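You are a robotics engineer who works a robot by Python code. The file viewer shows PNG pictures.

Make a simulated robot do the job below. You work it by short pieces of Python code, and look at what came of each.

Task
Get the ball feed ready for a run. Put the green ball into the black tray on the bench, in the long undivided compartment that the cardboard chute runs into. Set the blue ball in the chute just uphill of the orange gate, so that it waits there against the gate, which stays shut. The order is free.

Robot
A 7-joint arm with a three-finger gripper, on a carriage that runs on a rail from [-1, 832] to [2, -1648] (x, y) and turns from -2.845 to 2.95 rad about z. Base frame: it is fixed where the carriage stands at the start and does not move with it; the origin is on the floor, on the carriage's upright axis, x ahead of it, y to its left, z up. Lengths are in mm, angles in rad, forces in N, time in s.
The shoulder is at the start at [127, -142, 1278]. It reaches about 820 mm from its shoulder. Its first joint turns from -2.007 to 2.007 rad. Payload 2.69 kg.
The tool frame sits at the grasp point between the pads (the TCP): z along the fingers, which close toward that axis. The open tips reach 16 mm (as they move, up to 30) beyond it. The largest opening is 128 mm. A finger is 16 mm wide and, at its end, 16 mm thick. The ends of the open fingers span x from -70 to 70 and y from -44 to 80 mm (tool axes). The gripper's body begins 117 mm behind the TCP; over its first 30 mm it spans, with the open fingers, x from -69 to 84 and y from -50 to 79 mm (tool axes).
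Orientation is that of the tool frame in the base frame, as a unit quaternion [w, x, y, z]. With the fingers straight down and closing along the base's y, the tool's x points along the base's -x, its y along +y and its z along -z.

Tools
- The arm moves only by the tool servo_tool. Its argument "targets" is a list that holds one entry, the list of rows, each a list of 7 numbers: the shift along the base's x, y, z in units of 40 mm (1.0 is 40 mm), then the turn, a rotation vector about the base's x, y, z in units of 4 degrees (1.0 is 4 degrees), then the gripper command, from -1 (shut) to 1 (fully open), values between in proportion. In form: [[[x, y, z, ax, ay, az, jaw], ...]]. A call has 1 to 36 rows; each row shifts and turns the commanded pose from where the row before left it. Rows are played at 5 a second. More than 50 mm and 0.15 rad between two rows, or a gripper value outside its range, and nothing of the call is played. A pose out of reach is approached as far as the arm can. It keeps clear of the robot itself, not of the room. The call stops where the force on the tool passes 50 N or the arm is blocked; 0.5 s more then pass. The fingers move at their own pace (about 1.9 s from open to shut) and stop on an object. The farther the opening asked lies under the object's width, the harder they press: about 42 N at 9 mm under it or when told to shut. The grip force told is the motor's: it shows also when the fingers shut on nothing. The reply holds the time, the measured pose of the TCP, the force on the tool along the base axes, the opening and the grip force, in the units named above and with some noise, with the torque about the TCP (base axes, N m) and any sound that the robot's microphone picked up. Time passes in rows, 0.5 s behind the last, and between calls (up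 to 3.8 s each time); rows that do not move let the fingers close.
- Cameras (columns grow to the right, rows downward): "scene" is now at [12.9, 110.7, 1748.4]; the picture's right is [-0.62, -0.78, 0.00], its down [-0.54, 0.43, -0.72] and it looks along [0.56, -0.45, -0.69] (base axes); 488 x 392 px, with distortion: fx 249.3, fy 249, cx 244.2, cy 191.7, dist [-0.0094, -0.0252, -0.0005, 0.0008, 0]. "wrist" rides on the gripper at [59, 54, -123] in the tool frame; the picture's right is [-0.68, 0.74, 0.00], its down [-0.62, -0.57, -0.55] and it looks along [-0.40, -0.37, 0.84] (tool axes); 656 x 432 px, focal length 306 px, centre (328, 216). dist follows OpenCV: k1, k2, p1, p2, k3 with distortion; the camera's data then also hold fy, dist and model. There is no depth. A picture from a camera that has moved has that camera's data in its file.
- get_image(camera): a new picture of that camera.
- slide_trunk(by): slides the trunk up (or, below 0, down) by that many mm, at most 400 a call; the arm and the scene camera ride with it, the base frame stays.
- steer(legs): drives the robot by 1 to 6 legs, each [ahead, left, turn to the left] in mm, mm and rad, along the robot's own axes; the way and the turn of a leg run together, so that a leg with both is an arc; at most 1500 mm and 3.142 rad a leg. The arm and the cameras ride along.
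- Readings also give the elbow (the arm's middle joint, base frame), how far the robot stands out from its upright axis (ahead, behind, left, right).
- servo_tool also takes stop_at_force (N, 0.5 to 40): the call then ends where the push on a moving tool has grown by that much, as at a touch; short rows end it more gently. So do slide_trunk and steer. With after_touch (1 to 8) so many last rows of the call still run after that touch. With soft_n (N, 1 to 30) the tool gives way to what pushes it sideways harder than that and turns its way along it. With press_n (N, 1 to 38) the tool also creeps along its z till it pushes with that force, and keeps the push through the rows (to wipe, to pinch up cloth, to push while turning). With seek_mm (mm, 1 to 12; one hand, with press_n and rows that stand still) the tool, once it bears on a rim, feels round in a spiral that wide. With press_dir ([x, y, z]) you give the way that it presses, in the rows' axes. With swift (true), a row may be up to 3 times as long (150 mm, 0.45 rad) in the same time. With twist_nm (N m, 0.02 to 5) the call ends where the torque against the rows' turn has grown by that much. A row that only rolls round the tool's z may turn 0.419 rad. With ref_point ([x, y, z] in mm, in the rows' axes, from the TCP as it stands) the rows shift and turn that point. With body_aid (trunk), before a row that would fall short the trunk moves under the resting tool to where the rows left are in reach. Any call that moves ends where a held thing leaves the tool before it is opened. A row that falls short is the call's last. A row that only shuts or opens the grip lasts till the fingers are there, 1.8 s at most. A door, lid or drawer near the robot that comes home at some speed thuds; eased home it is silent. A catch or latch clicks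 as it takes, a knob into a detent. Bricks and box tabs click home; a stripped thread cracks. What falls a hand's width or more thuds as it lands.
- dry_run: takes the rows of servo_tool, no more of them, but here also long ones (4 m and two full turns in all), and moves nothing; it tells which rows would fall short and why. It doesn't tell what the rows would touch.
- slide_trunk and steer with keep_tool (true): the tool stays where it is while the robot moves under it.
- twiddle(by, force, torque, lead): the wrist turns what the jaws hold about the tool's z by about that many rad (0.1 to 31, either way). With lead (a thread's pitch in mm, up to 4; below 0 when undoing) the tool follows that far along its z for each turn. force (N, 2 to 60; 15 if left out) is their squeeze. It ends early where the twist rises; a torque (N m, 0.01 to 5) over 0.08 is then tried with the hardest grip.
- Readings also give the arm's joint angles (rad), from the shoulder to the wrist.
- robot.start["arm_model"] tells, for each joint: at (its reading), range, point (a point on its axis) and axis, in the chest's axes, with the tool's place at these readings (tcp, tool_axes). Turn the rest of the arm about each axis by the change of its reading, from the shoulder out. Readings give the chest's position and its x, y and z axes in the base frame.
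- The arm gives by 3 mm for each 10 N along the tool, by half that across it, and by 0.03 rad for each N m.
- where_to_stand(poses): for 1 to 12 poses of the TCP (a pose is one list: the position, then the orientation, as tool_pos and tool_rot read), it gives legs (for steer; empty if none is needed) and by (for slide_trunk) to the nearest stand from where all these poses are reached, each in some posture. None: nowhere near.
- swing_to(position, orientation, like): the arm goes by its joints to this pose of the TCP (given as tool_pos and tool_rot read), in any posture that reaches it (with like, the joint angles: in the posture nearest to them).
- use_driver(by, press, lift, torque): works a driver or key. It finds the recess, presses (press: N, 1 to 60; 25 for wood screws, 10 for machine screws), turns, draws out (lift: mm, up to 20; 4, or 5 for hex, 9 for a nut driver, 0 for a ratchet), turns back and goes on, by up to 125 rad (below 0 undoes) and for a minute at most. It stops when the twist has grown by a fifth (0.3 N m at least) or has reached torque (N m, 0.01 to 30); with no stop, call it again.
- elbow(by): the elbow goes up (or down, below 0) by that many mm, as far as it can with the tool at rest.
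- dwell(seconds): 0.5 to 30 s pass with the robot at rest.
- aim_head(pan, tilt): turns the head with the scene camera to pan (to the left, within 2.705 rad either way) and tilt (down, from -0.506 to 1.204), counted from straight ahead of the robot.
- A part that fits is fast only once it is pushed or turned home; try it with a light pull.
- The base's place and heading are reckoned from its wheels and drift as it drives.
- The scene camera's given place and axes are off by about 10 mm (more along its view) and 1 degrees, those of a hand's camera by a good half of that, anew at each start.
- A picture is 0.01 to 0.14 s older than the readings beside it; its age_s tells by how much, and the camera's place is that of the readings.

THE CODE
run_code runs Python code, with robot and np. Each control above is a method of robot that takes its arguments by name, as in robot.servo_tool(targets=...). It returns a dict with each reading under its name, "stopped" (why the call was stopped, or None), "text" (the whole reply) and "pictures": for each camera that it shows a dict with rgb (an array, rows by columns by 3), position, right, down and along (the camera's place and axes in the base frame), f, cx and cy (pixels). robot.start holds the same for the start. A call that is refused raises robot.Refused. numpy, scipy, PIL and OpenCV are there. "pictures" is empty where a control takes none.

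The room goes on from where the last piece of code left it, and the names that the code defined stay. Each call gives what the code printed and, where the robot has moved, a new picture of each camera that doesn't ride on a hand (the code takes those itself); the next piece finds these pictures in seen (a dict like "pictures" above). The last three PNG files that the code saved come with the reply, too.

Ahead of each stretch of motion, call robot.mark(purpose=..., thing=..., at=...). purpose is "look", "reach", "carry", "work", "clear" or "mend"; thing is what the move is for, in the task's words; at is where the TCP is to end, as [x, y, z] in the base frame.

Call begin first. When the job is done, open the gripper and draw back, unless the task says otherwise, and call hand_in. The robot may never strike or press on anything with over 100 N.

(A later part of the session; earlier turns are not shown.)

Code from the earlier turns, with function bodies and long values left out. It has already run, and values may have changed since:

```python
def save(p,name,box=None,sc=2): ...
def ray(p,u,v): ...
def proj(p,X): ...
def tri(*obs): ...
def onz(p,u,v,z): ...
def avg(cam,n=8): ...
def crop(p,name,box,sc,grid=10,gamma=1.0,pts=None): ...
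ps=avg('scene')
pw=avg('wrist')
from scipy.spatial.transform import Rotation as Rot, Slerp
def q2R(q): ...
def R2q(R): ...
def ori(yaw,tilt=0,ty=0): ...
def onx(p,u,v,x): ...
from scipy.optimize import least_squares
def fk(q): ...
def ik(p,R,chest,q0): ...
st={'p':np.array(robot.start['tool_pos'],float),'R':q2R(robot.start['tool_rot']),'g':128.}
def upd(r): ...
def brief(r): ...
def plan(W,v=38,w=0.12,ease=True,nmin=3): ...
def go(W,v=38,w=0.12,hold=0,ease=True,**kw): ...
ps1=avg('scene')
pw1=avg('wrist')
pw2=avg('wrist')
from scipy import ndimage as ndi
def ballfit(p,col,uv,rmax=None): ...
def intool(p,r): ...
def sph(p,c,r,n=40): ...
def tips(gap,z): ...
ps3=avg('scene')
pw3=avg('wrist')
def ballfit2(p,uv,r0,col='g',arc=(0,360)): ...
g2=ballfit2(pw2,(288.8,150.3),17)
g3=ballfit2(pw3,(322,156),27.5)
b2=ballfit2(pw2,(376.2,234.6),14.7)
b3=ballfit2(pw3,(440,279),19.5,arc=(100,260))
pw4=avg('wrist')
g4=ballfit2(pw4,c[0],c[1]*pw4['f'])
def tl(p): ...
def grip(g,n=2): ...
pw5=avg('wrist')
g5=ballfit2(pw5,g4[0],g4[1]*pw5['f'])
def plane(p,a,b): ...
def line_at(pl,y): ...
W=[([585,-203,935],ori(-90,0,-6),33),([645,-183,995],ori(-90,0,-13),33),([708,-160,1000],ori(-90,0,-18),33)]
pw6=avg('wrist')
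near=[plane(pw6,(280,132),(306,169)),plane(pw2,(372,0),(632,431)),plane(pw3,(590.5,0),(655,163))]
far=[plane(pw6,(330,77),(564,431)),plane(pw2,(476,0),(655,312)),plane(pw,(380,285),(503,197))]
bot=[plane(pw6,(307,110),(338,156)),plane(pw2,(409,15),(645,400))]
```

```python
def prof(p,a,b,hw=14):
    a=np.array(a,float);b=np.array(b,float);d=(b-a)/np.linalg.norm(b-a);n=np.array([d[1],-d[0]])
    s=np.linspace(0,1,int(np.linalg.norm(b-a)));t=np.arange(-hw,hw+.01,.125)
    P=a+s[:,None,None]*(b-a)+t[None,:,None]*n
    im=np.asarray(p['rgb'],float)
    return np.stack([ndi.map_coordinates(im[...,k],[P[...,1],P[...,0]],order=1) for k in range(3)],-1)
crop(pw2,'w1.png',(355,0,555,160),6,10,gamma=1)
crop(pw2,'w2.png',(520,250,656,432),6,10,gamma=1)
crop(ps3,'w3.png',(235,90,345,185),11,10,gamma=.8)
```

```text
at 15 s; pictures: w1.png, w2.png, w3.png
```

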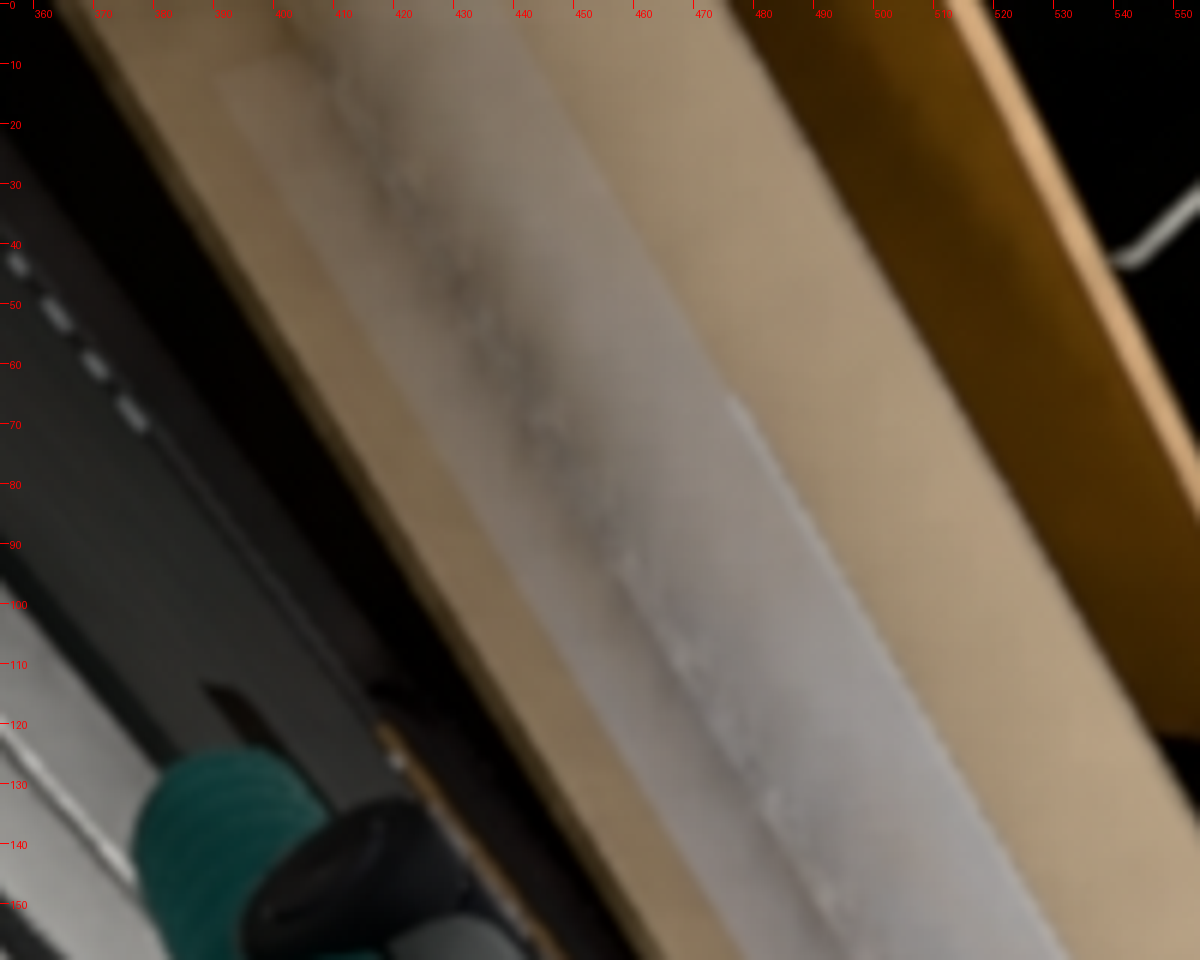

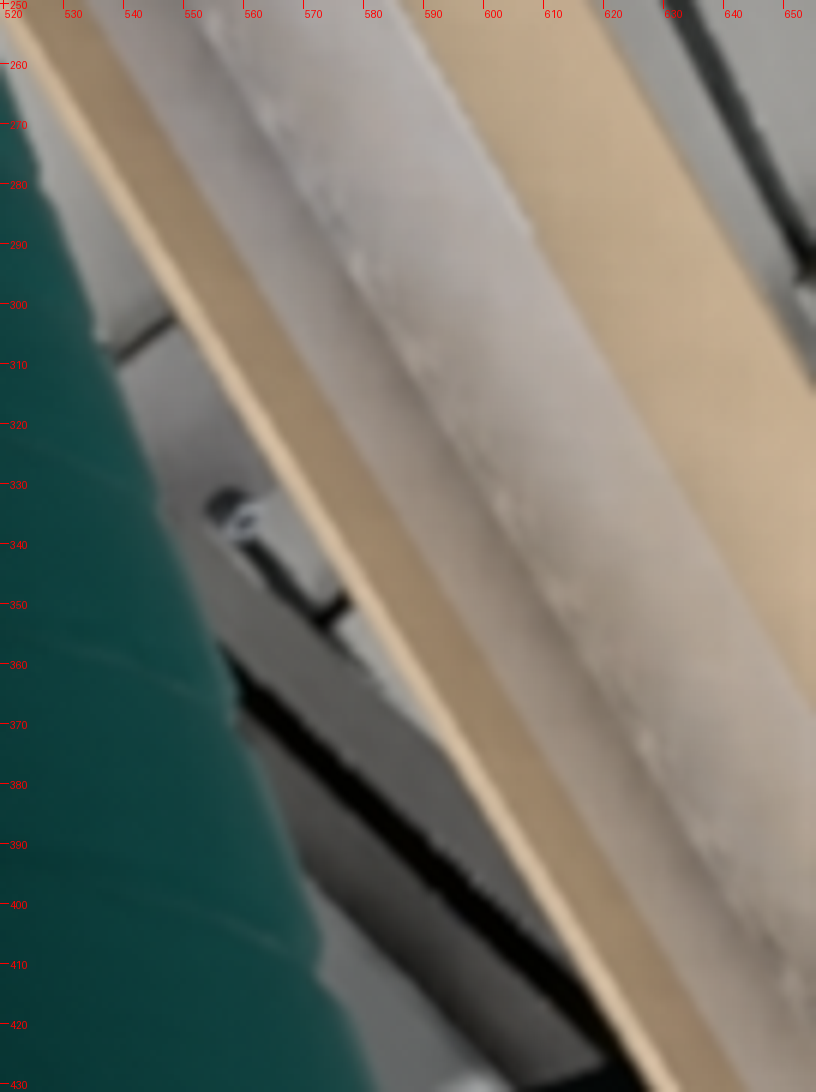

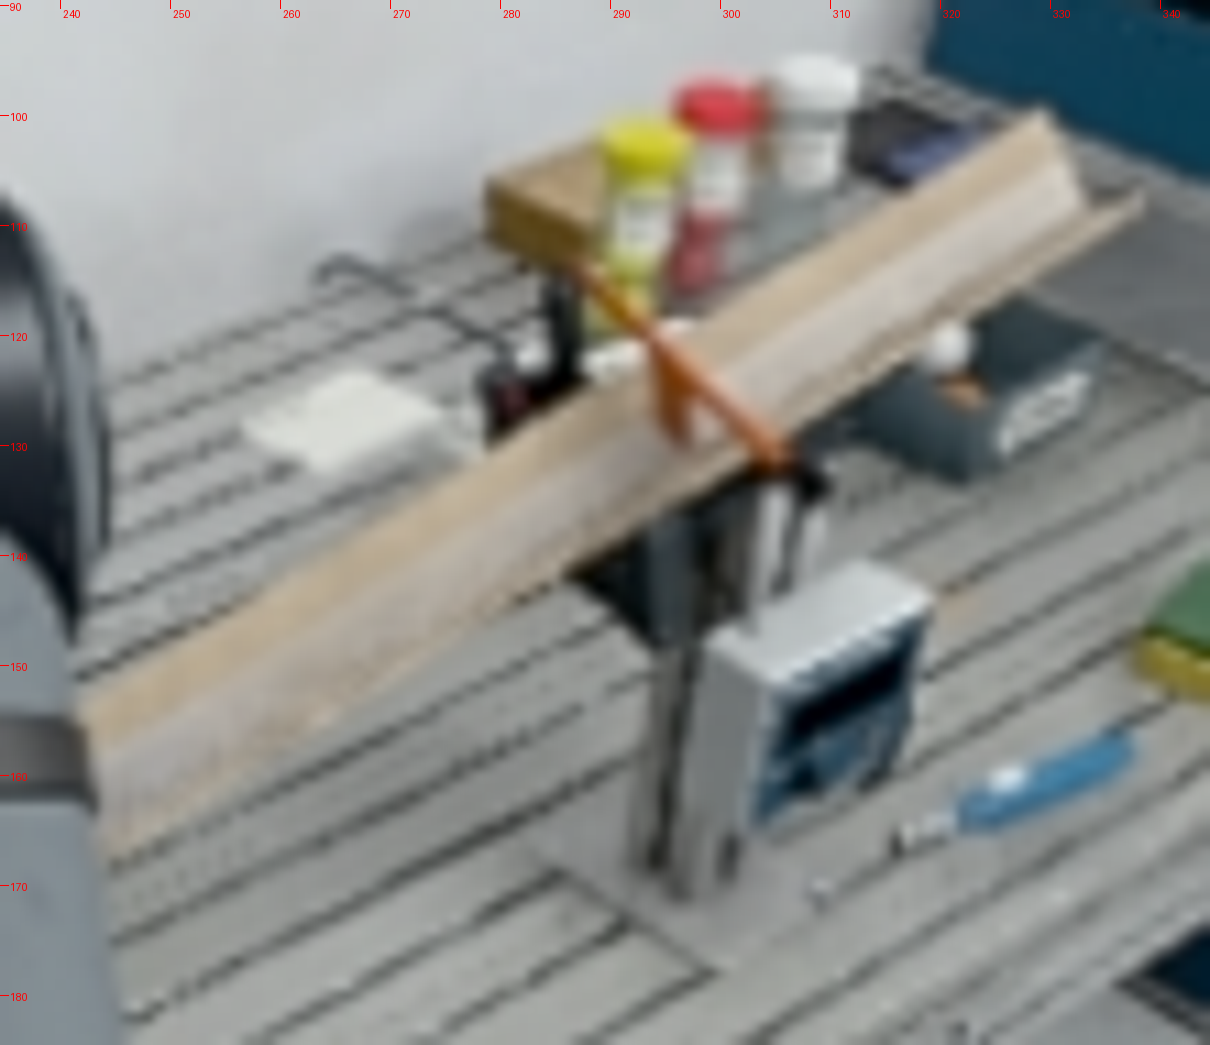

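```python
PIC={'ps':ps,'ps1':ps1,'pw':pw,'pw1':pw1,'pw2':pw2,'pw3':pw3,'pw4':pw4,'pw6':pw6}
PTS={'green':{'ps':(219.4,245.8),'ps1':(217,224.2),'pw2':g2[0],'pw3':g3[0],'pw4':g4[0]},
'blue':{'ps':(245.75,229),'ps1':(246.06,207.04),'pw':(393.25,171),'pw1':(405.9,201.7),'pw2':b2[0],'pw3':b3[0]},
'divend':{'pw':(447,241.3),'pw2':(574.5,123),'pw6':(494,249)},
'grid':{'pw6':(528.5,218),'pw2':(618.5,83)},
'tab1':{'pw3':(600.5,145),'pw2':(418.5,120),'pw':(466.5,187.3)},
'tab2':{'pw3':(641.5,240.5),'pw2':(455,170),'pw':(443,203)},
'slot':{'pw3':(503.5,108.5),'pw4':(572,154.5),'pw2':(387.5,113)},
'corner':{'pw6':(229.3,163.5),'ps':(187.5,230),'ps1':(181.7,204)},
'gtip':{'pw':(309,313),'pw1':(305,378),'ps1':(296.3,130.3)},
'gnear':{'pw':(295,306.5),'pw1':(288.5,378.5),'ps1':(305.7,131.5),'ps':(300.5,161)},
'gfar':{'pw':(329.5,346.5),'pw1':(328.5,420),'ps1':(286.5,113.3),'ps':(282.5,143)},
'plate':{'pw':(298.5,239),'ps':(295,199),'ps1':(299.5,178)},
'topn':{'pw':(230,363.5),'ps1':(338.7,107.3)},'topf':{'pw':(247.3,381.5),'ps1':(329.5,99.2)},'topb':{'pw':(240,363.3),'ps1':(333.3,108.5)},
'tfar':{'pw':(488.5,293.5),'ps':(196.5,166.7),'ps1':(192.7,143.7),'pw1':(515,340.5)},
}
LNS={'no':{'pw2':[(365,0),(461,159),(521,254),(626,431)],'pw3':[(578,0),(636,147)],'pw6':[(278,133.5),(303.5,171),(394,298)],'ps1':[(247,167),(310,127)],'pw':[(380,252),(420,223),(230,363),(290,316)]},
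'ni':{'pw2':[(369.5,0),(465,159),(522,250),(631.5,431)],'pw3':[(590.5,0),(655,163)],'pw6':[(281,130),(307,169)]},
'far':{'pw2':[(476,0),(554.5,136),(617,250),(655,313)],'pw6':[(331.5,76),(472,285),(565,431)],'ps1':[(245,153),(329.5,99.3)],'pw':[(380,285),(503,197),(247.3,381.5)]},
'bot':{'pw6':[(307,110),(338,156)],'pw2':[(403,4),(457,93),(483,135),(553,253),(602,333),(650,413)],'pw':[(240,363.3)],'ps1':[(333.3,108.5)]}}
def adj(p,m,e):
    C=np.c_[p['right'],p['down'],p['along']];q=dict(p)
    q['position']=p['position']+C@m[:3]+e[:3]
    C=Rot.from_rotvec(np.radians(e[3:])).as_matrix()@C@Rot.from_rotvec(np.radians(m[3:])).as_matrix()
    q['right'],q['down'],q['along']=C.T;return q
def BA(PIC,PTS,LNS):
    names=list(PIC);pn=list(PTS);ln=list(LNS)
    X0=[tri(*[(PIC[k],*uv) for k,uv in PTS[n].items()])[0] for n in pn]
    x0=np.r_[np.zeros(12+6*len(names)),np.ravel(X0),0.2,-0.35,np.tile([730,880],len(ln)),16,0]
    def unpack(x):
        cams={k:adj(PIC[k],x[:6] if k[1]=='w' else x[6:12],x[12+6*i:18+6*i]) for i,k in enumerate(names)}
        o=12+6*len(names);X=dict(zip(pn,x[o:o+3*len(pn)].reshape(-1,3)));o+=3*len(pn)
        d=np.array([x[o],1,x[o+1]]);L={n:np.array([x[o+2+2*i],-200,x[o+3+2*i]]) for i,n in enumerate(ln)}
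        return cams,X,d,L
    def f(x,v=False):
        cams,X,d,L=unpack(x);R=[x[:3]/4,x[3:6]/.6,x[6:9]/12,x[9:12]/1]
        for i,k in enumerate(names):
            e=x[12+6*i:18+6*i];R+=[e[:3]/(1 if k[1]=='w' else .5),e[3:]/(.2 if k[1]=='w' else .05)]
        for n in pn:
            for k,uv in PTS[n].items():
                R.append((proj(cams[k],X[n])[0]-uv)/.6)
                if v and np.abs(R[-1]).max()>2:print(n,k,(R[-1]*.6).round(1))
        for n in ln:
            for k,U in LNS[n].items():
                nn=np.cross(L[n]-cams[k]['position'],d);nn/=np.linalg.norm(nn)
                R.append(np.array([nn@ray(cams[k],*uv)[1]*cams[k]['f']/.8 for uv in U]))
                if v and np.abs(R[-1]).max()>2:print(n,k,(R[-1]*.8).round(1))
        c=adj(tl(pw5),x[:6],np.zeros(6));hb=np.array([0,0,x[-2]])
        R.append((proj(c,hb)[0]-g5[0])/1.5)
        for cc,XX,g in[(c,hb,g5),(cams['pw2'],X['green'],g2),(cams['pw3'],X['green'],g3),(cams['pw4'],X['green'],g4),(cams['pw2'],X['blue'],b2)]:
            R.append([((np.arcsin((19+x[-1])/np.linalg.norm(XX-cc['position']))-g[1])*305.6)/.4])
        R.append([x[-1]/.4,(X['green'][2]-X['blue'][2])/.3])
        return np.concatenate(R)
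    s=least_squares(f,x0,loss='soft_l1',f_scale=2);f(s.x,True)
    print('cost',s.cost,'wm',s.x[:6].round(2),'sm',s.x[6:12].round(2),s.x[-2:])
    return s.x,*unpack(s.x)
xs,cams,X,dch,L=BA(PIC,PTS,LNS)
for k in X:print(k,X[k].round(1))
print(dch,L)
u=dch/np.linalg.norm(dch);ax=np.cross(u,[0,0,1]);ax/=np.linalg.norm(ax);nz=np.cross(ax,u)
for k in L:print(k,((L[k]-L['bot'])@ax).round(1),((L[k]-L['bot'])@nz).round(1))
for k in ['gtip','gnear','gfar','topn','topf','topb']:print(k,((X[k]-L['bot'])@np.c_[ax,u,nz]).round(1))
```

```text
no pw [-0.9 -0.9  0.9 -1.7]
cost 27.44006365171347 wm [ 2.69 -0.96 -4.11 -0.05 -0.35 -0.33] sm [ 1.19 -8.31  3.16  0.22  0.16  0.07] [14.55019891 -0.15864597]
green [ 580.7 -207.5  819.8]
blue [ 581.1 -358.2  819.8]
divend [ 786.8 -360.   904.4]
grid [ 829.5 -355.1  909. ]
tab1 [ 678.2 -248.7  910. ]
tab2 [ 677.5 -306.6  911.1]
slot [ 676.4 -246.1  849. ]
corner [ 679.9 -119.4  910.3]
gtip [ 626.2 -675.1 1054.2]
gnear [ 561.  -647.3 1091.6]
gfar [ 699.4 -680.  1101.1]
plate [ 577.1 -691.2  810.4]
topn [ 568.1 -861.4 1127. ]
topf [ 625.4 -865.4 1142.9]
topb [ 604.  -880.6 1102.8]
tfar [1027.1 -369.6  910. ]
[ 0.19542008  1.         -0.34967715] {'no': array([ 705.14388973, -200.        ,  879.81244049]), 'ni': array([ 708.38996409, -200.        ,  880.49418766]), 'far': array([ 768.187     , -200.        ,  895.08501988]), 'bot': array([ 739.69693302, -200.        ,  858.78881999])}
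no -33.9 17.7
ni -30.7 18.6
far 28.0 36.1
bot 0.0 0.0
gtip [ -20.2 -525.    26.4]
gnear [ -89.6 -523.2   66.6]
gfar [  52.5 -531.5   73.8]
topn [ -41.6 -732.2   32.3]
topf [  15.4 -730.7   49.6]
topb [  -2.6 -735.6    5.5]
at 15 s; pictures: none, as the robot has not moved
```

```python
wm=xs[:6].copy();sm=xs[6:12].copy()
tc=adj(tl(pw5),wm,np.zeros(6))
def rotcam(c,deg):
    M=Rot.from_euler('z',deg,degrees=True).as_matrix();return {**c,**{k:M@c[k] for k in('position','right','down','along')}}
def sym(r,f,l): return tri((rotcam(tc,-90),*r),(rotcam(tc,-210),*f),(rotcam(tc,-330),*l))
print('tip',sym((361,163),(333,225),(279,179)),tri((rotcam(tc,-90),361,163),(rotcam(tc,-330),279,179)))
print('k1',sym((380,183),(337,277),(256,203)))
print('k2',sym((391,242),(340,357),(226,268)))
print('tip64',sym((382,146),(339,248),(254,173)),'k1',sym((408,163),(342,298),(223,195)),'k2',sym((433,217),(346,377),(180,262)))
def fingers(g):
    P=[]
    prof_=[(g/2+8,22,8),(g/2+8,0,8),(g/2+11,-12,11),(g/2+17,-12,9),(g/2+22,-42,11),(g/2+14,-42,11),(50,-117,13)]
    for a in np.radians([90,210,330]):
        for A,Bq in zip(prof_[:-1],prof_[1:]):
            for t in np.linspace(0,1,6):
                r,z,w=np.array(A)*(1-t)+np.array(Bq)*t;P.append([r*np.cos(a),r*np.sin(a),z,w])
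    return np.array(P)
def segd(P,a,b):
    a=np.array(a);b=np.array(b);t=np.clip((P-a)@(b-a)/((b-a)@(b-a)),0,1);D=P-a-t[:,None]*(b-a)
    n=np.array([-(b-a)[1],(b-a)[0]]);return np.linalg.norm(D,axis=1)*np.where((D@n<0)&(t>0)&(t<1),-1,1)
def boxd(P,lo,hi): return np.linalg.norm(np.maximum(0,np.maximum(np.array(lo)-P,P-np.array(hi))),axis=1)
def clear(ball,R,g,zb=15):
    F=fingers(g);P=R.apply(F[:,:3]-[0,0,zb])+ball;w=F[:,3]
    Q=(P-L['bot'])@np.c_[ax,nz]
    return np.array([(d-w).min() for d in[segd(Q,(-33,19),(0,0)),segd(Q,(0,0),(28,37)),boxd(P,[783,-370,800],[789,-120,908]),boxd(P,[676,-370,800],[689,-120,911]),boxd(P,[676,-131,800],[1000,-119,911])]]).round(1)
def seat(y,up=0):
    c=L['bot']-4.6*ax+25*nz;return c+dch*(y-c[1])+up*nz
for y in(-180,-195):
  for yaw in(-90,-100,-110):
    for tilt,ty in[(0,-10),(0,-18),(0,-25),(-10,-18)]:
        print(y,yaw,tilt,ty,seat(y,3).round(1),clear(seat(y,3),ori(yaw,tilt,ty),38),clear(seat(y,3),ori(yaw,tilt,ty),48))
```

```text
tip (array([25.7,  0.2, 27.4]), [0.3, 1.3, 1.5]) (array([26.3, -0.1, 25.7]), [0.4, 0.4])
k1 (array([33.5,  0.9, -6.3]), [1.0, 1.0, 0.9])
k2 (array([ 33.9,  -0.2, -50.1]), [3.1, 2.7, 2.0])
tip64 (array([40.2, -0.1, 24.6]), [0.6, 0.5, 0.2]) k1 (array([48.1,  1. , -7.5]), [1.3, 1.4, 1.1]) k2 (array([ 48.5,  -0.2, -51. ]), [2.7, 2.3, 1.3])
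-180 -90 0 -10 [ 739.1 -179.   881.4] [-4.4 -9.4  5.5 15.4  6.3] [ -6.9 -12.6   1.8  12.9   2.1]
-180 -90 0 -18 [ 739.1 -179.   881.4] [-4.9 -7.2  8.1  8.8  5.4] [-7.6 -9.9  3.3  6.4  1. ]
-180 -90 0 -25 [ 739.1 -179.   881.4] [-5.2 -5.   8.5  2.6  4.4] [-8.  -7.1  3.9  0.2 -0.1]
-180 -90 -10 -18 [ 739.1 -179.   881.4] [-2.5 -7.6  8.1  7.9 -3.2] [ -4.8 -10.2   3.3   5.4  -7.5]
-180 -100 0 -10 [ 739.1 -179.   881.4] [ -6.5 -10.8   6.   10.    3.9] [ -9.4 -14.2   2.2   6.8  -0.8]
-180 -100 0 -18 [ 739.1 -179.   881.4] [-7.4 -8.6  8.4  3.3  3. ] [-10.6 -11.5   3.8   0.1  -1.6]
-180 -100 0 -25 [ 739.1 -179.   881.4] [-7.9 -6.4  8.8 -2.8  2.5] [-11.3  -8.9   4.4  -5.6  -2.2]
-180 -100 -10 -18 [ 739.1 -179.   881.4] [-5.3 -8.3  8.7  4.3 -5.4] [ -8.1 -11.1   4.1   1.1  -9.2]
-180 -110 0 -10 [ 739.1 -179.   881.4] [ -8.2 -11.6   7.3   5.3   2.3] [-11.3 -15.1   3.5   1.5  -2.5]
-180 -110 0 -18 [ 739.1 -179.   881.4] [-9.4 -9.5  9.6 -1.5  2.1] [-12.9 -12.6   5.1  -5.2  -2.7]
-180 -110 0 -25 [ 739.1 -179.   881.4] [-10.1  -7.5   9.9  -6.9   1.2] [-13.9 -10.1   5.7  -9.7  -3.6]
-180 -110 -10 -18 [ 739.1 -179.   881.4] [-7.6 -8.6 10.1 -0.4 -5.5] [-10.8 -11.4   5.8  -4.2  -9.8]
-195 -90 0 -10 [ 736.2 -194.   886.6] [-4.4 -9.4 10.7 14.3 22. ] [ -6.9 -12.6   6.1  11.8  17.6]
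-195 -90 0 -18 [ 736.2 -194.   886.6] [-4.9 -7.2 11.   8.6 21.1] [-7.6 -9.9  6.2  6.1 16.7]
-195 -90 0 -25 [ 736.2 -194.   886.6] [-5.2 -5.  11.4  3.1 20.2] [-8.  -7.1  6.9  0.7 15.7]
-195 -90 -10 -18 [ 736.2 -194.   886.6] [-2.5 -7.6 11.   7.6 12.5] [ -4.8 -10.2   6.3   5.1   8.1]
-195 -100 0 -10 [ 736.2 -194.   886.6] [ -6.5 -10.8  11.1   9.1  19.5] [ -9.4 -14.2   6.6   5.8  14.8]
-195 -100 0 -18 [ 736.2 -194.   886.6] [-7.4 -8.6 11.4  3.2 18.9] [-10.6 -11.5   6.7  -0.   14.3]
-195 -100 0 -25 [ 736.2 -194.   886.6] [-7.9 -6.4 11.8 -2.2 18.1] [-11.3  -8.9   7.3  -5.1  13.3]
-195 -100 -10 -18 [ 736.2 -194.   886.6] [-5.3 -8.3 11.7  4.2 10.4] [ -8.1 -11.1   7.    0.9   5.6]
-195 -110 0 -10 [ 736.2 -194.   886.6] [ -8.2 -11.6  12.3   4.5  18.1] [-11.3 -15.1   8.    0.7  13.3]
-195 -110 0 -18 [ 736.2 -194.   886.6] [-9.4 -9.5 12.5 -1.5 17.7] [-12.9 -12.6   8.1  -5.2  12.8]
-195 -110 0 -25 [ 736.2 -194.   886.6] [-10.1  -7.5  12.9  -6.3  17.1] [-13.9 -10.1   8.6  -9.   12.3]
-195 -110 -10 -18 [ 736.2 -194.   886.6] [-7.6 -8.6 13.1 -0.3  9.5] [-10.8 -11.4   8.7  -4.2   4.8]
at 15 s; pictures: none, as the robot has not moved
```

```python
res=[]
for y in(-180,-190):
  for yaw in range(-110,-45,10):
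    for tilt in range(-25,20,5):
      for ty in(-12,-16,-20,-24,-28):
        R=ori(yaw,tilt,ty)
        for dx in(-4,-2,0,2):
          for up in range(4,26,1):
            b=seat(y)+[dx,0,up];c=clear(b,R,46)
            if c[:2].min()>=1.5 and c[2:].min()>=5: res.append((up,y,yaw,tilt,ty,dx,b.round(1),c));break
res.sort(key=lambda r:r[0]+abs(r[5])*.5)
for r in res[:12]:print(r)
print()
for r in [r for r in res if r[2] in(-90,-80) and abs(r[3])<=5][:12]:print(r)
```

```text
(14, -180, -80, 10, -20, 0, array([ 738.9, -180. ,  892.5]), array([ 2.5,  2.5,  5.4,  5.3, 14.7]))
(14, -180, -70, 10, -12, 0, array([ 738.9, -180. ,  892.5]), array([ 5.5,  1.8,  6.5,  5.6, 19.9]))
(14, -180, -70, 15, -12, 0, array([ 738.9, -180. ,  892.5]), array([ 4. ,  2. ,  6.8,  6. , 19.9]))
(13, -190, -90, -5, -28, 2, array([ 739., -190.,  895.]), array([ 2.6,  2.1,  5.4,  5.4, 10.4]))
(13, -190, -90, 0, -28, 2, array([ 739., -190.,  895.]), array([ 1.6,  2.3,  5.4,  5.9, 14.4]))
(14, -190, -80, 5, -20, 0, array([ 737., -190.,  896.]), array([ 3.8,  1.8,  7.1,  5.1, 22.1]))
(14, -190, -80, 10, -20, 0, array([ 737., -190.,  896.]), array([ 2.5,  2.5,  7.3,  5.3, 25.1]))
(13, -190, -80, 15, -20, 2, array([ 739., -190.,  895.]), array([ 1.6,  1.6,  5.5,  6.9, 26.3]))
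(14, -190, -70, 10, -12, 0, array([ 737., -190.,  896.]), array([ 5.5,  1.8,  8.5,  5.7, 30.2]))
(14, -190, -70, 15, -12, 0, array([ 737., -190.,  896.]), array([ 4. ,  2. ,  8.7,  6.5, 29.9]))
(15, -180, -80, 0, -20, 0, array([ 738.9, -180. ,  893.5]), array([5.9, 2. , 5. , 5.2, 8.8]))
(15, -180, -80, 5, -20, 0, array([ 738.9, -180. ,  893.5]), array([ 4.6,  2.7,  5.2,  5.3, 11.9]))

(13, -190, -90, -5, -28, 2, array([ 739., -190.,  895.]), array([ 2.6,  2.1,  5.4,  5.4, 10.4]))
(13, -190, -90, 0, -28, 2, array([ 739., -190.,  895.]), array([ 1.6,  2.3,  5.4,  5.9, 14.4]))
(14, -190, -80, 5, -20, 0, array([ 737., -190.,  896.]), array([ 3.8,  1.8,  7.1,  5.1, 22.1]))
(15, -180, -80, 0, -20, 0, array([ 738.9, -180. ,  893.5]), array([5.9, 2. , 5. , 5.2, 8.8]))
(15, -180, -80, 5, -20, 0, array([ 738.9, -180. ,  893.5]), array([ 4.6,  2.7,  5.2,  5.3, 11.9]))
(14, -190, -90, -5, -24, -2, array([ 735., -190.,  896.]), array([ 1.5,  1.6,  8.9,  5.5, 11.6]))
(15, -190, -90, -5, -24, 0, array([ 737., -190.,  897.]), array([ 3.4,  2. ,  6.9,  7.7, 11.9]))
(15, -190, -90, -5, -28, 0, array([ 737., -190.,  897.]), array([ 3.2,  4.1,  7.4,  5. , 11. ]))
(15, -190, -90, 0, -24, 0, array([ 737., -190.,  897.]), array([ 2.3,  2.2,  6.9,  8.3, 15.4]))
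(15, -190, -90, 0, -28, 0, array([ 737., -190.,  897.]), array([ 2.1,  4.3,  7.4,  5.6, 14.7]))
(14, -190, -90, 5, -28, 2, array([ 739., -190.,  896.]), array([ 1.5,  3.4,  5.4,  6.1, 17.9]))
(15, -190, -80, 0, -20, 0, array([ 737., -190.,  897.]), array([ 5.9,  2. ,  7. ,  5. , 19.3]))
at 15 s; pictures: none, as the robot has not moved
```

```python
Rg=ori(-80,5,-20);bg=np.array([738,-184,893.]);pg=bg-Rg.apply([0,0,15]);print(pg)
up=np.array([-6,-2,32.])
print(clear(bg+up,Rg,38),clear(bg+up/2,Rg,46),clear(bg,Rg,38),clear(bg,Rg,46))
print(robot.dry_run(targets=[plan([(pg+up,Rg,33),(pg,Rg,33)])])['text'])
robot.mark(purpose='carry',thing='green ball',at=[float(v) for v in pg])
r7=go([(pg+up,Rg,33)],v=25)
pw7=avg('wrist');c7=adj(pw7,wm,np.zeros(6))
def lp(c,ys=np.arange(-130,-360,-8)): return np.vstack([proj(c,[L[k]+dch*(y+200) for y in ys]) for k in('no','far','bot')])
crop(pw7,'w.png',(130,0,570,330),3,20,gamma=.65,pts=np.vstack([lp(c7),sph(c7,bg,19)]))
```

```text
[ 732.8892202  -185.30733614  907.0417521 ]
[27.5 29.2 23.  19.9 25.9] [14.2 15.7  9.9 11.6 21.7] [ 4.9  1.6  9.8  6.8 18.9] [ 2.9  1.   6.1  4.3 15.8]
every row is in reach
{'stopped': None, 'clock': 16.7, 'tool_pos': [726.0, -187.9, 940.2], 'tool_rot': [0.106, 0.626, 0.759, 0.144], 'force': [-0.4, 0.5, -1.4], 'finger_gap': 37.2, 'finger_force': 14.7, 'joint angles': [0.337, 0.028, 0.864, 1.323, 0.122, 0.792, 0.579], 'chest position': [-0.0, -0.1, 1149.3]}
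  > joints allow a turn about the tool's z of: [2.618, -3.84]
err [-0.9 -0.6  1.2] [-0.1 -0.   0.1]
at 17 s; pictures: scene, w.png
```

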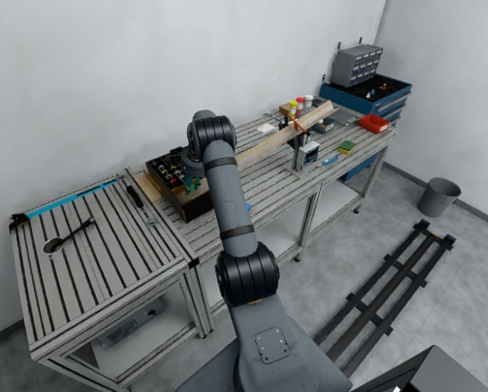

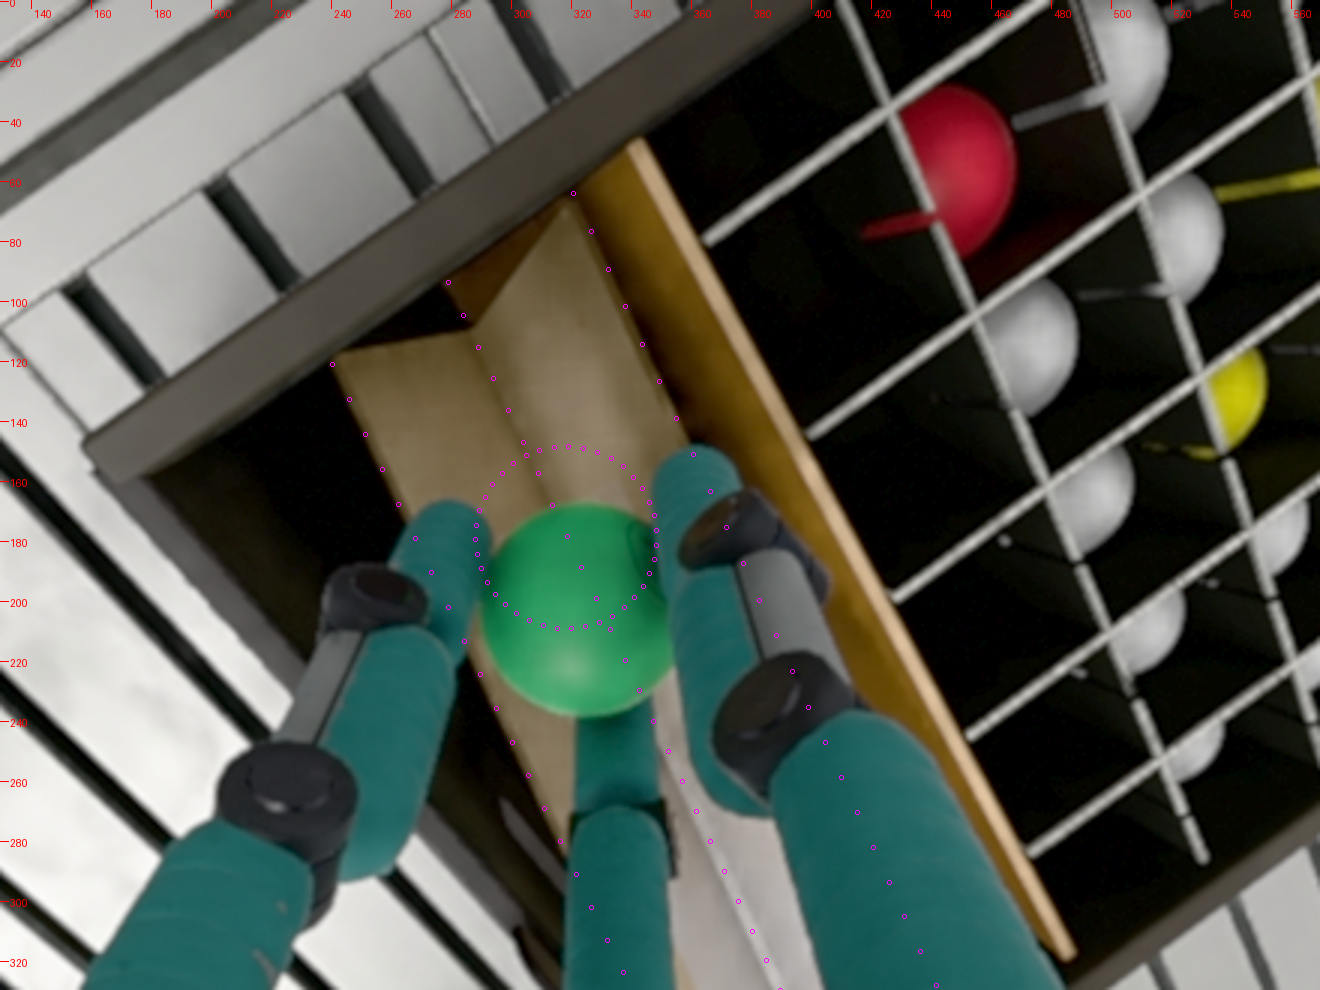

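```python
r8=go([(pg+[-0.5,0,0],Rg,33)],v=15,stop_at_force=3)
pw8=avg('wrist');c8=adj(pw8,wm,np.zeros(6))
crop(pw8,'w.png',(130,0,570,330),3,20,gamma=.65)
print(clear(st['p']+st['R'].apply([0,0,15]),st['R'],46))
```

```text
{'stopped': None, 'clock': 18.9, 'tool_pos': [732.7, -186.0, 908.2], 'tool_rot': [0.102, 0.627, 0.758, 0.146], 'force': [-0.2, 0.0, -0.3], 'finger_gap': 37.2, 'finger_force': 14.1, 'joint angles': [0.332, 0.028, 0.953, 1.281, 0.152, 0.749, 0.579], 'chest position': [0.2, -0.2, 1149.3]}
  > joints allow a turn about the tool's z of: [2.618, -3.84]
err [ 0.3 -0.7  1.2] [0.4 0.2 0. ]
[ 3.5  1.8  6.3  4.9 16.7]
at 19 s; pictures: scene, w.png
```

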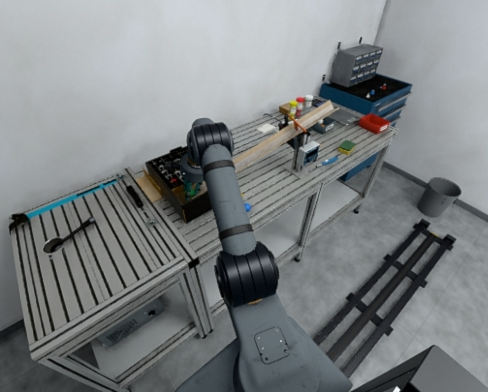

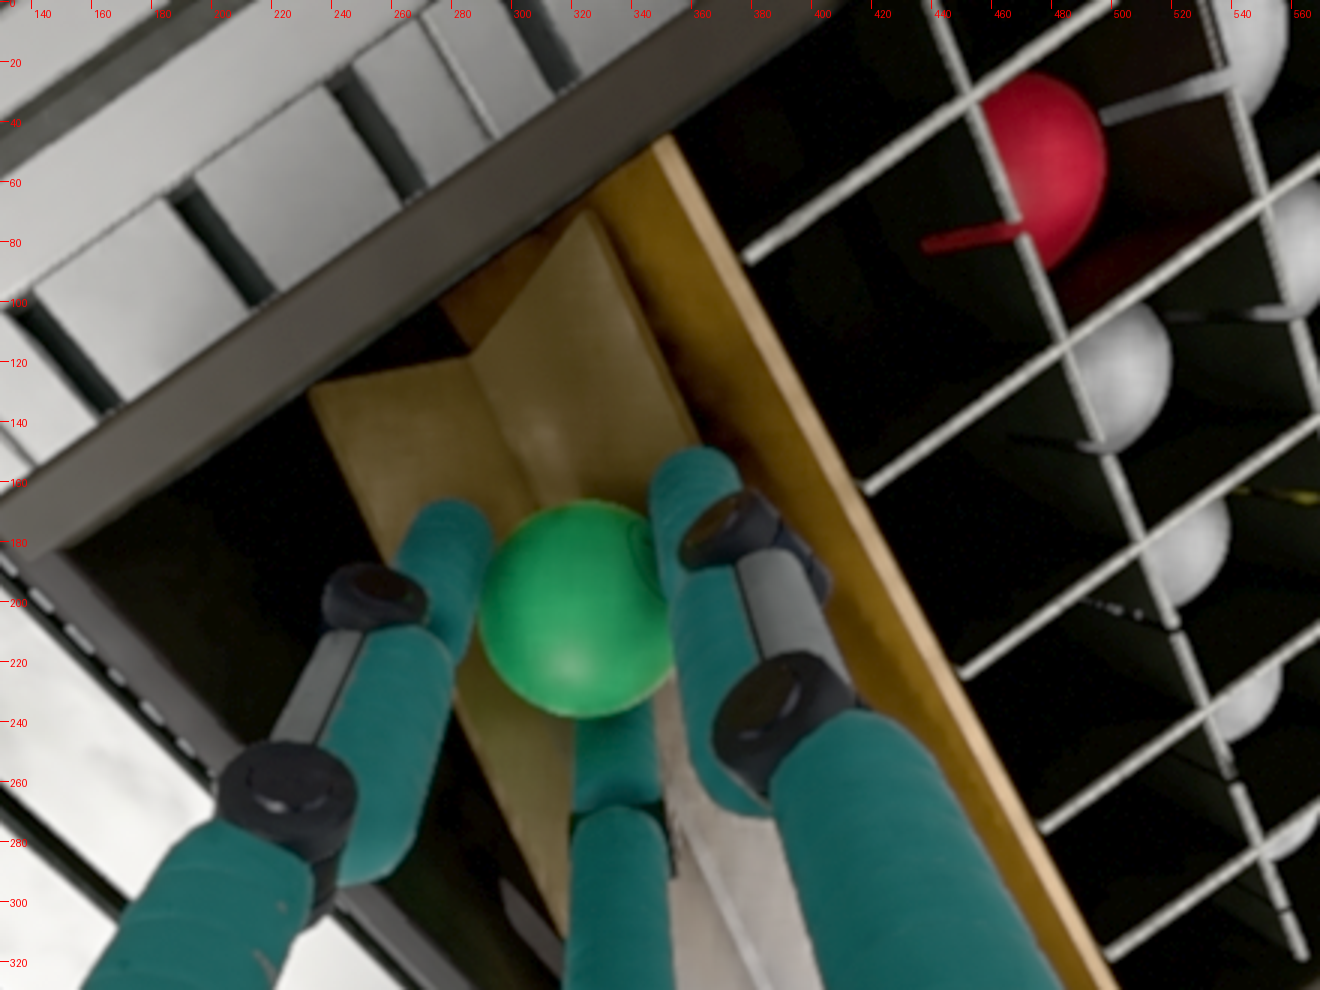

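```python
pc=np.array([716,-192,985.])
robot.mark(purpose='clear',thing='green ball',at=[float(v) for v in pc])
grip(46,1)
r9=go([(st['p']+[-6,-2,35],Rg,47),(pc,Rg,60)],v=25)
pw9=avg('wrist');c9=adj(pw9,wm,np.zeros(6));ps9=avg('scene')
crop(pw9,'w.png',(0,0,656,432),2,20,gamma=.7)
```

```text
{'stopped': None, 'clock': 19.4, 'tool_pos': [732.6, -186.0, 908.3], 'tool_rot': [0.102, 0.627, 0.759, 0.145], 'force': [-0.3, -0.2, 0.4], 'finger_gap': 46.1, 'finger_force': 0.1, 'joint angles': [0.33, 0.028, 0.953, 1.283, 0.154, 0.747, 0.579], 'chest position': [0.2, -0.1, 1149.2]}
  > mean force: [0.07, 0.07, -0.01]
  > joints allow a turn about the tool's z of: [2.618, -3.84]
{'stopped': None, 'clock': 21.3, 'tool_pos': [716.2, -191.3, 986.1], 'tool_rot': [0.107, 0.626, 0.759, 0.145], 'force': [0.4, -0.3, -0.3], 'finger_gap': 59.0, 'finger_force': 0.1, 'joint angles': [0.342, 0.038, 0.763, 1.325, 0.063, 0.908, 0.574], 'chest position': [0.2, -0.1, 1149.3]}
  > joints allow a turn about the tool's z of: [2.618, -3.84]
err [0.2 0.7 1.1] [-0.1 -0.2  0.1]
at 21 s; pictures: scene, w.png
```

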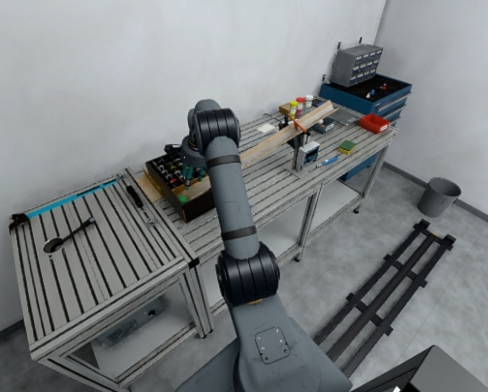

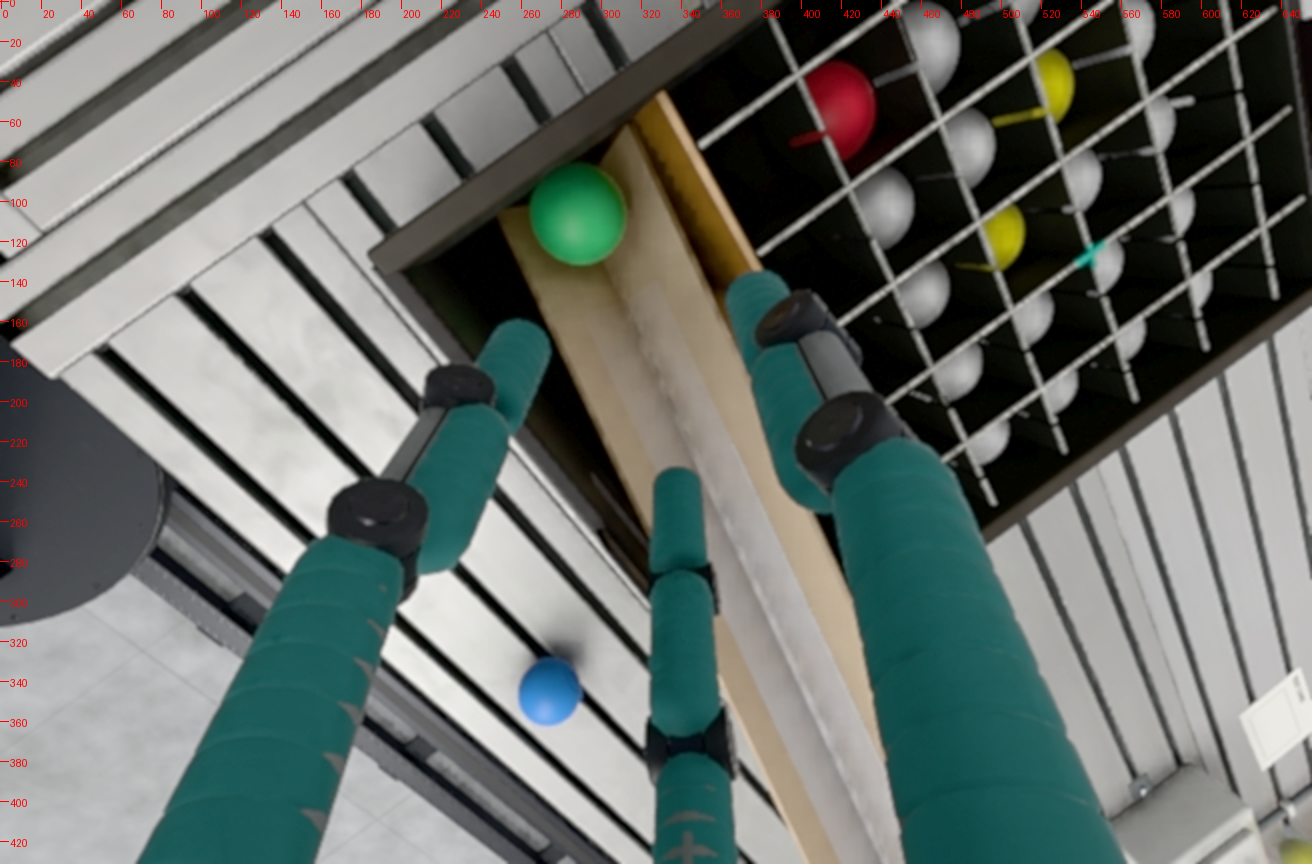

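```python
g9=ballfit2(pw9,(288.5,106.5),22.5);b9=ballfit2(pw9,(274.5,345),14.5);print(g9,b9)
o,d=ray(c9,*g9[0]);print('green now',o+d*18.85/np.sin(g9[1]))
PIC.update(pw7=pw7,pw8=pw8,pw9=pw9)
PTS['blue']['pw9']=b9[0]
PTS['divend']['pw7']=(485.5,318)
PTS['grid'].update(pw7=(530.5,286),pw8=(564,318),pw9=(532,225))
PTS['corner'].update(pw7=(156.5,147),pw9=(183,127.5))
PTS['eb']={'pw6':(307,110),'pw7':(286.5,108.5),'pw8':(286,118)}
PTS['en']={'pw7':(240,117),'pw8':(231.8,128),'pw9':(248,104.5)}
PTS['ef']={'pw7':(319.5,66),'pw8':(327,68),'pw9':(314,61)}
LNS['no'].update(pw7=[(240,117),(265,173),(316,282)],pw8=[(231.8,128),(258,186),(317,312)],pw9=[(248,104.5),(323,269),(402,431)])
LNS['far'].update(pw7=[(319.5,66),(359,147)],pw8=[(327,68),(364,148)],pw9=[(314,61),(416,287)])
LNS['bot'].update(pw7=[(286.5,108.5),(312,167),(389,328)],pw8=[(286,118),(309,168),(385,328)],pw9=[(318,160),(398,332),(443,425)])
xs,cams,X,dch,L=BA(PIC,PTS,LNS);wm=xs[:6].copy();sm=xs[6:12].copy()
for k in X:print(k,X[k].round(1))
print(dch,L)
u=dch/np.linalg.norm(dch);ax=np.cross(u,[0,0,1]);ax/=np.linalg.norm(ax);nz=np.cross(ax,u)
for k in L:print(k,((L[k]-L['bot'])@ax).round(1),((L[k]-L['bot'])@nz).round(1))
for k in ['gtip','gnear','gfar','topn','topf','topb','eb','en','ef']:print(k,((X[k]-L['bot'])@np.c_[ax,u,nz]).round(1))
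```

```text
(array([288.9 , 107.12]), np.float64(0.07309637431771428), array([ 745.8, -150.7,  849.5]), np.float64(0.64)) (array([274.6 , 345.04]), np.float64(0.0465253064102011), array([ 569. , -376.2,  793.3]), np.float64(0.6))
green now [ 744.72090266 -148.27981348  869.01708804]
grid pw9 [-32.7  24.6]
no pw [-0.8 -0.8  0.9 -1.7]
no pw9 [ 1.7 -2.  -1. ]
far pw6 [ 0.2  1.7 -0.7]
far pw9 [-0.7 -3.7]
bot pw9 [2.  0.5 1. ]
cost 248.38859956894785 wm [ 2.21  1.43 -5.27  0.15 -0.25 -0.42] sm [ 1.56 -7.65  4.35  0.29  0.13 -0.07] [11.45252784 -0.24883665]
green [ 579.9 -207.4  822.5]
blue [ 580.5 -357.   822.5]
divend [ 786.2 -359.5  906.8]
grid [ 830.2 -355.8  910.2]
tab1 [ 677.  -248.3  912.6]
tab2 [ 676.4 -306.1  913.4]
slot [ 675.4 -245.7  851.6]
corner [ 677.9 -119.6  911. ]
gtip [ 628.2 -675.7 1054.1]
gnear [ 562.9 -648.2 1091.7]
gfar [ 701.4 -680.4 1101.1]
plate [ 576.6 -689.2  814. ]
topn [ 569.3 -860.6 1128.3]
topf [ 626.2 -863.9 1144.4]
topb [ 604.6 -878.6 1104.8]
tfar [1024.8 -367.7  912.4]
eb [ 749.6 -142.4  846. ]
en [ 719.5 -129.4  866.2]
ef [ 777.6 -131.9  881.6]
[ 0.19693514  1.         -0.35504578] {'no': array([ 704.34311232, -200.        ,  881.52443017]), 'ni': array([ 707.31024852, -200.        ,  882.72090748]), 'far': array([ 766.69852521, -200.        ,  897.73042102]), 'bot': array([ 739.23048848, -200.        ,  860.00473721])}
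no -34.2 18.1
ni -31.3 19.4
far 27.0 37.4
bot 0.0 0.0
gtip [ -17.  -524.9   22.7]
gnear [ -86.4 -523.6   62.9]
gfar [  55.8 -531.4   70.2]
topn [ -39.1 -731.3   29.4]
topf [  17.4 -729.3   47.1]
topb [  -1.  -733.8    3.5]
eb [-1.  59.9  6. ]
en [-33.   59.8  27.4]
ef [24.4 63.  44.9]
at 21 s; pictures: none, as the robot has not moved
```

```python
PTS['grid']['pw9']=(496.5,251)
LNS['far']['pw9']=[(314,61)]
xs,cams,X,dch,L=BA(PIC,PTS,LNS);wm=xs[:6].copy();sm=xs[6:12].copy()
for k in ['green','blue','gtip','gnear','gfar','corner']:print(k,X[k].round(1))
print(dch,L)
u=dch/np.linalg.norm(dch);ax=np.cross(u,[0,0,1]);ax/=np.linalg.norm(ax);nz=np.cross(ax,u)
for k in L:print(k,((L[k]-L['bot'])@ax).round(1),((L[k]-L['bot'])@nz).round(1))
for k in ['gtip','gnear','gfar','topn','topf','topb','eb','en','ef']:print(k,((X[k]-L['bot'])@np.c_[ax,u,nz]).round(1))
Rb=ori(-95,-2,-4)
W=[([625,-265,985],ori(-87,1,-12),62),([575,-352,925],ori(-94,-2,-5),64),([576,-356,875],Rb,64)]
print(robot.dry_run(targets=[plan(W+[([579,-357,838],Rb,64)])])['text'])
print(ik(np.array([579,-357,838]),Rb,np.array([0,0,1149]),np.array(r9['joint angles'])))
def trace(W,**k):
    p=st['p'].copy();R=st['R']
    for row in plan(W,**k):
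        p=p+40*np.array(row[:3]);R=Rot.from_rotvec(np.radians(4*np.array(row[3:6])))*R;yield p,R,(row[6]+1)*64
for p,R,g in trace(W,v=32):print(p.round(),clear(p,R,g,0))
```

```text
no pw [-0.9 -0.9  0.8 -1.7]
no pw9 [ 1.9 -1.5 -0.3]
bot pw9 [2.5 1.3 1.9]
cost 55.34185160778986 wm [ 2.51  0.54 -4.85  0.09 -0.31 -0.4 ] sm [ 1.42 -7.53  3.67  0.27  0.14 -0.06] [12.68532514 -0.20055299]
green [ 580.2 -207.5  821.2]
blue [ 580.8 -357.6  821.2]
gtip [ 627.8 -675.6 1054. ]
gnear [ 562.5 -648.  1091.6]
gfar [ 701.1 -680.4 1101. ]
corner [ 678.3 -119.2  910.4]
[ 0.19547596  1.         -0.35356448] {'no': array([ 704.62614947, -200.        ,  880.67667801]), 'ni': array([ 707.62877219, -200.        ,  881.81009604]), 'far': array([ 767.58765842, -200.        ,  895.86614408]), 'bot': array([ 739.55799645, -200.        ,  858.8510482 ])}
no -34.3 18.4
ni -31.3 19.7
far 27.5 36.7
bot 0.0 0.0
gtip [ -18.4 -525.2   24.3]
gnear [ -87.8 -523.7   64.6]
gfar [  54.4 -531.8   71.8]
topn [ -40.7 -731.7   31.1]
topf [  16.  -729.9   48.7]
topb [  -2.3 -734.6    4.9]
eb [-0.9 59.8  7. ]
en [-32.8  59.7  28.9]
ef [20.  56.4 62. ]
every row is in reach
(array([ 0.46839001,  0.18702388,  1.05119549,  1.32645646, -0.18488147,
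        0.79941835,  0.77815876]), np.float64(0.002643047164189614))
[ 708. -196.  986.] [55.1 64.9 69.7 40.6 51.5]
[ 692. -207.  986.] [51.8 73.9 76.8 39.5 57.9]
[ 669. -223.  986.] [53.4 76.1 90.2 41.8 72.8]
[ 646. -243.  986.] [ 61.8  82.1 107.   54.5  95.9]
[ 626. -263.  985.] [ 60.3  87.8 122.5  53.2 120.6]
[ 609. -288.  980.] [ 52.3  88.  135.5  51.4 147.3]
[ 592. -317.  965.] [ 44.6  82.6 146.5  48.5 176.4]
[ 579. -341.  944.] [ 47.8  81.3 155.   49.2 200.9]
[ 575. -352.  922.] [ 42.2  77.7 154.2  51.  207.5]
[ 575. -355.  901.] [ 38.   73.5 150.6  44.4 206.1]
[ 576. -356.  884.] [ 37.8  70.2 147.3  41.1 204.7]
[ 576. -356.  875.] [ 39.8  69.2 145.8  39.2 204.1]
at 21 s; pictures: scene
```

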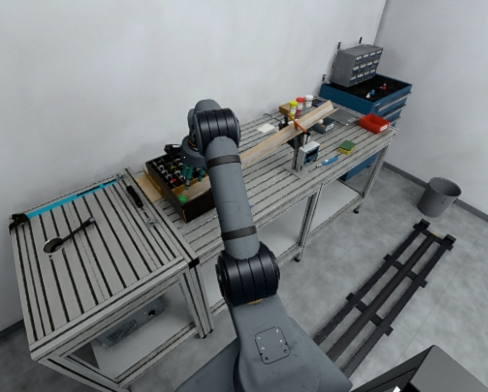

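```python
print('yellow',onz(cams['pw3'],523,225,803),onz(cams['pw3'],539,248,803),onz(cams['pw3'],523,225,830))
robot.mark(purpose='reach',thing='blue ball',at=[579,-357,837])
r10=go(W,v=32)
pw10=avg('wrist');c10=adj(pw10,wm,np.zeros(6))
uv=proj(c10,X['blue'])[0];c=ballfit(pw10,'b',uv);b10=ballfit2(pw10,c[0],c[1]*pw10['f']);print(uv,b10)
o,d=ray(c10,*b10[0]);print('blue now',o+d*18.8/np.sin(b10[1]),onz(c10,*b10[0],821))
crop(pw10,'w.png',(0,0,656,432),2,20,gamma=.8,pts=sph(c10,X['blue'],19))
```

```text
yellow [ 660.5 -374.8  803. ] [ 660.8 -409.   803. ] [ 655.7 -346.7  830. ]
{'stopped': None, 'clock': 24.0, 'tool_pos': [575.2, -356.6, 873.0], 'tool_rot': [0.035, 0.738, 0.674, 0.013], 'force': [-0.8, -0.5, 1.0], 'finger_gap': 64.9, 'finger_force': 0.0, 'joint angles': [0.464, 0.195, 0.963, 1.347, -0.211, 0.88, 0.752], 'chest position': [0.2, -0.2, 1149.3]}
  > joints allow a turn about the tool's z of: [2.443, -3.84]
err [-0.8 -0.6 -2. ] [ 0.1  0.2 -0.1]
[326.7462046 168.9239414] (array([325.39, 168.78]), np.float64(0.0955386531034112), array([ 574.9, -361.5,  805.6]), np.float64(0.5))
blue now [ 580.37927589 -356.74672604  821.49634988] [ 580.2 -356.9  821. ]
at 24 s; pictures: scene, w.png
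```

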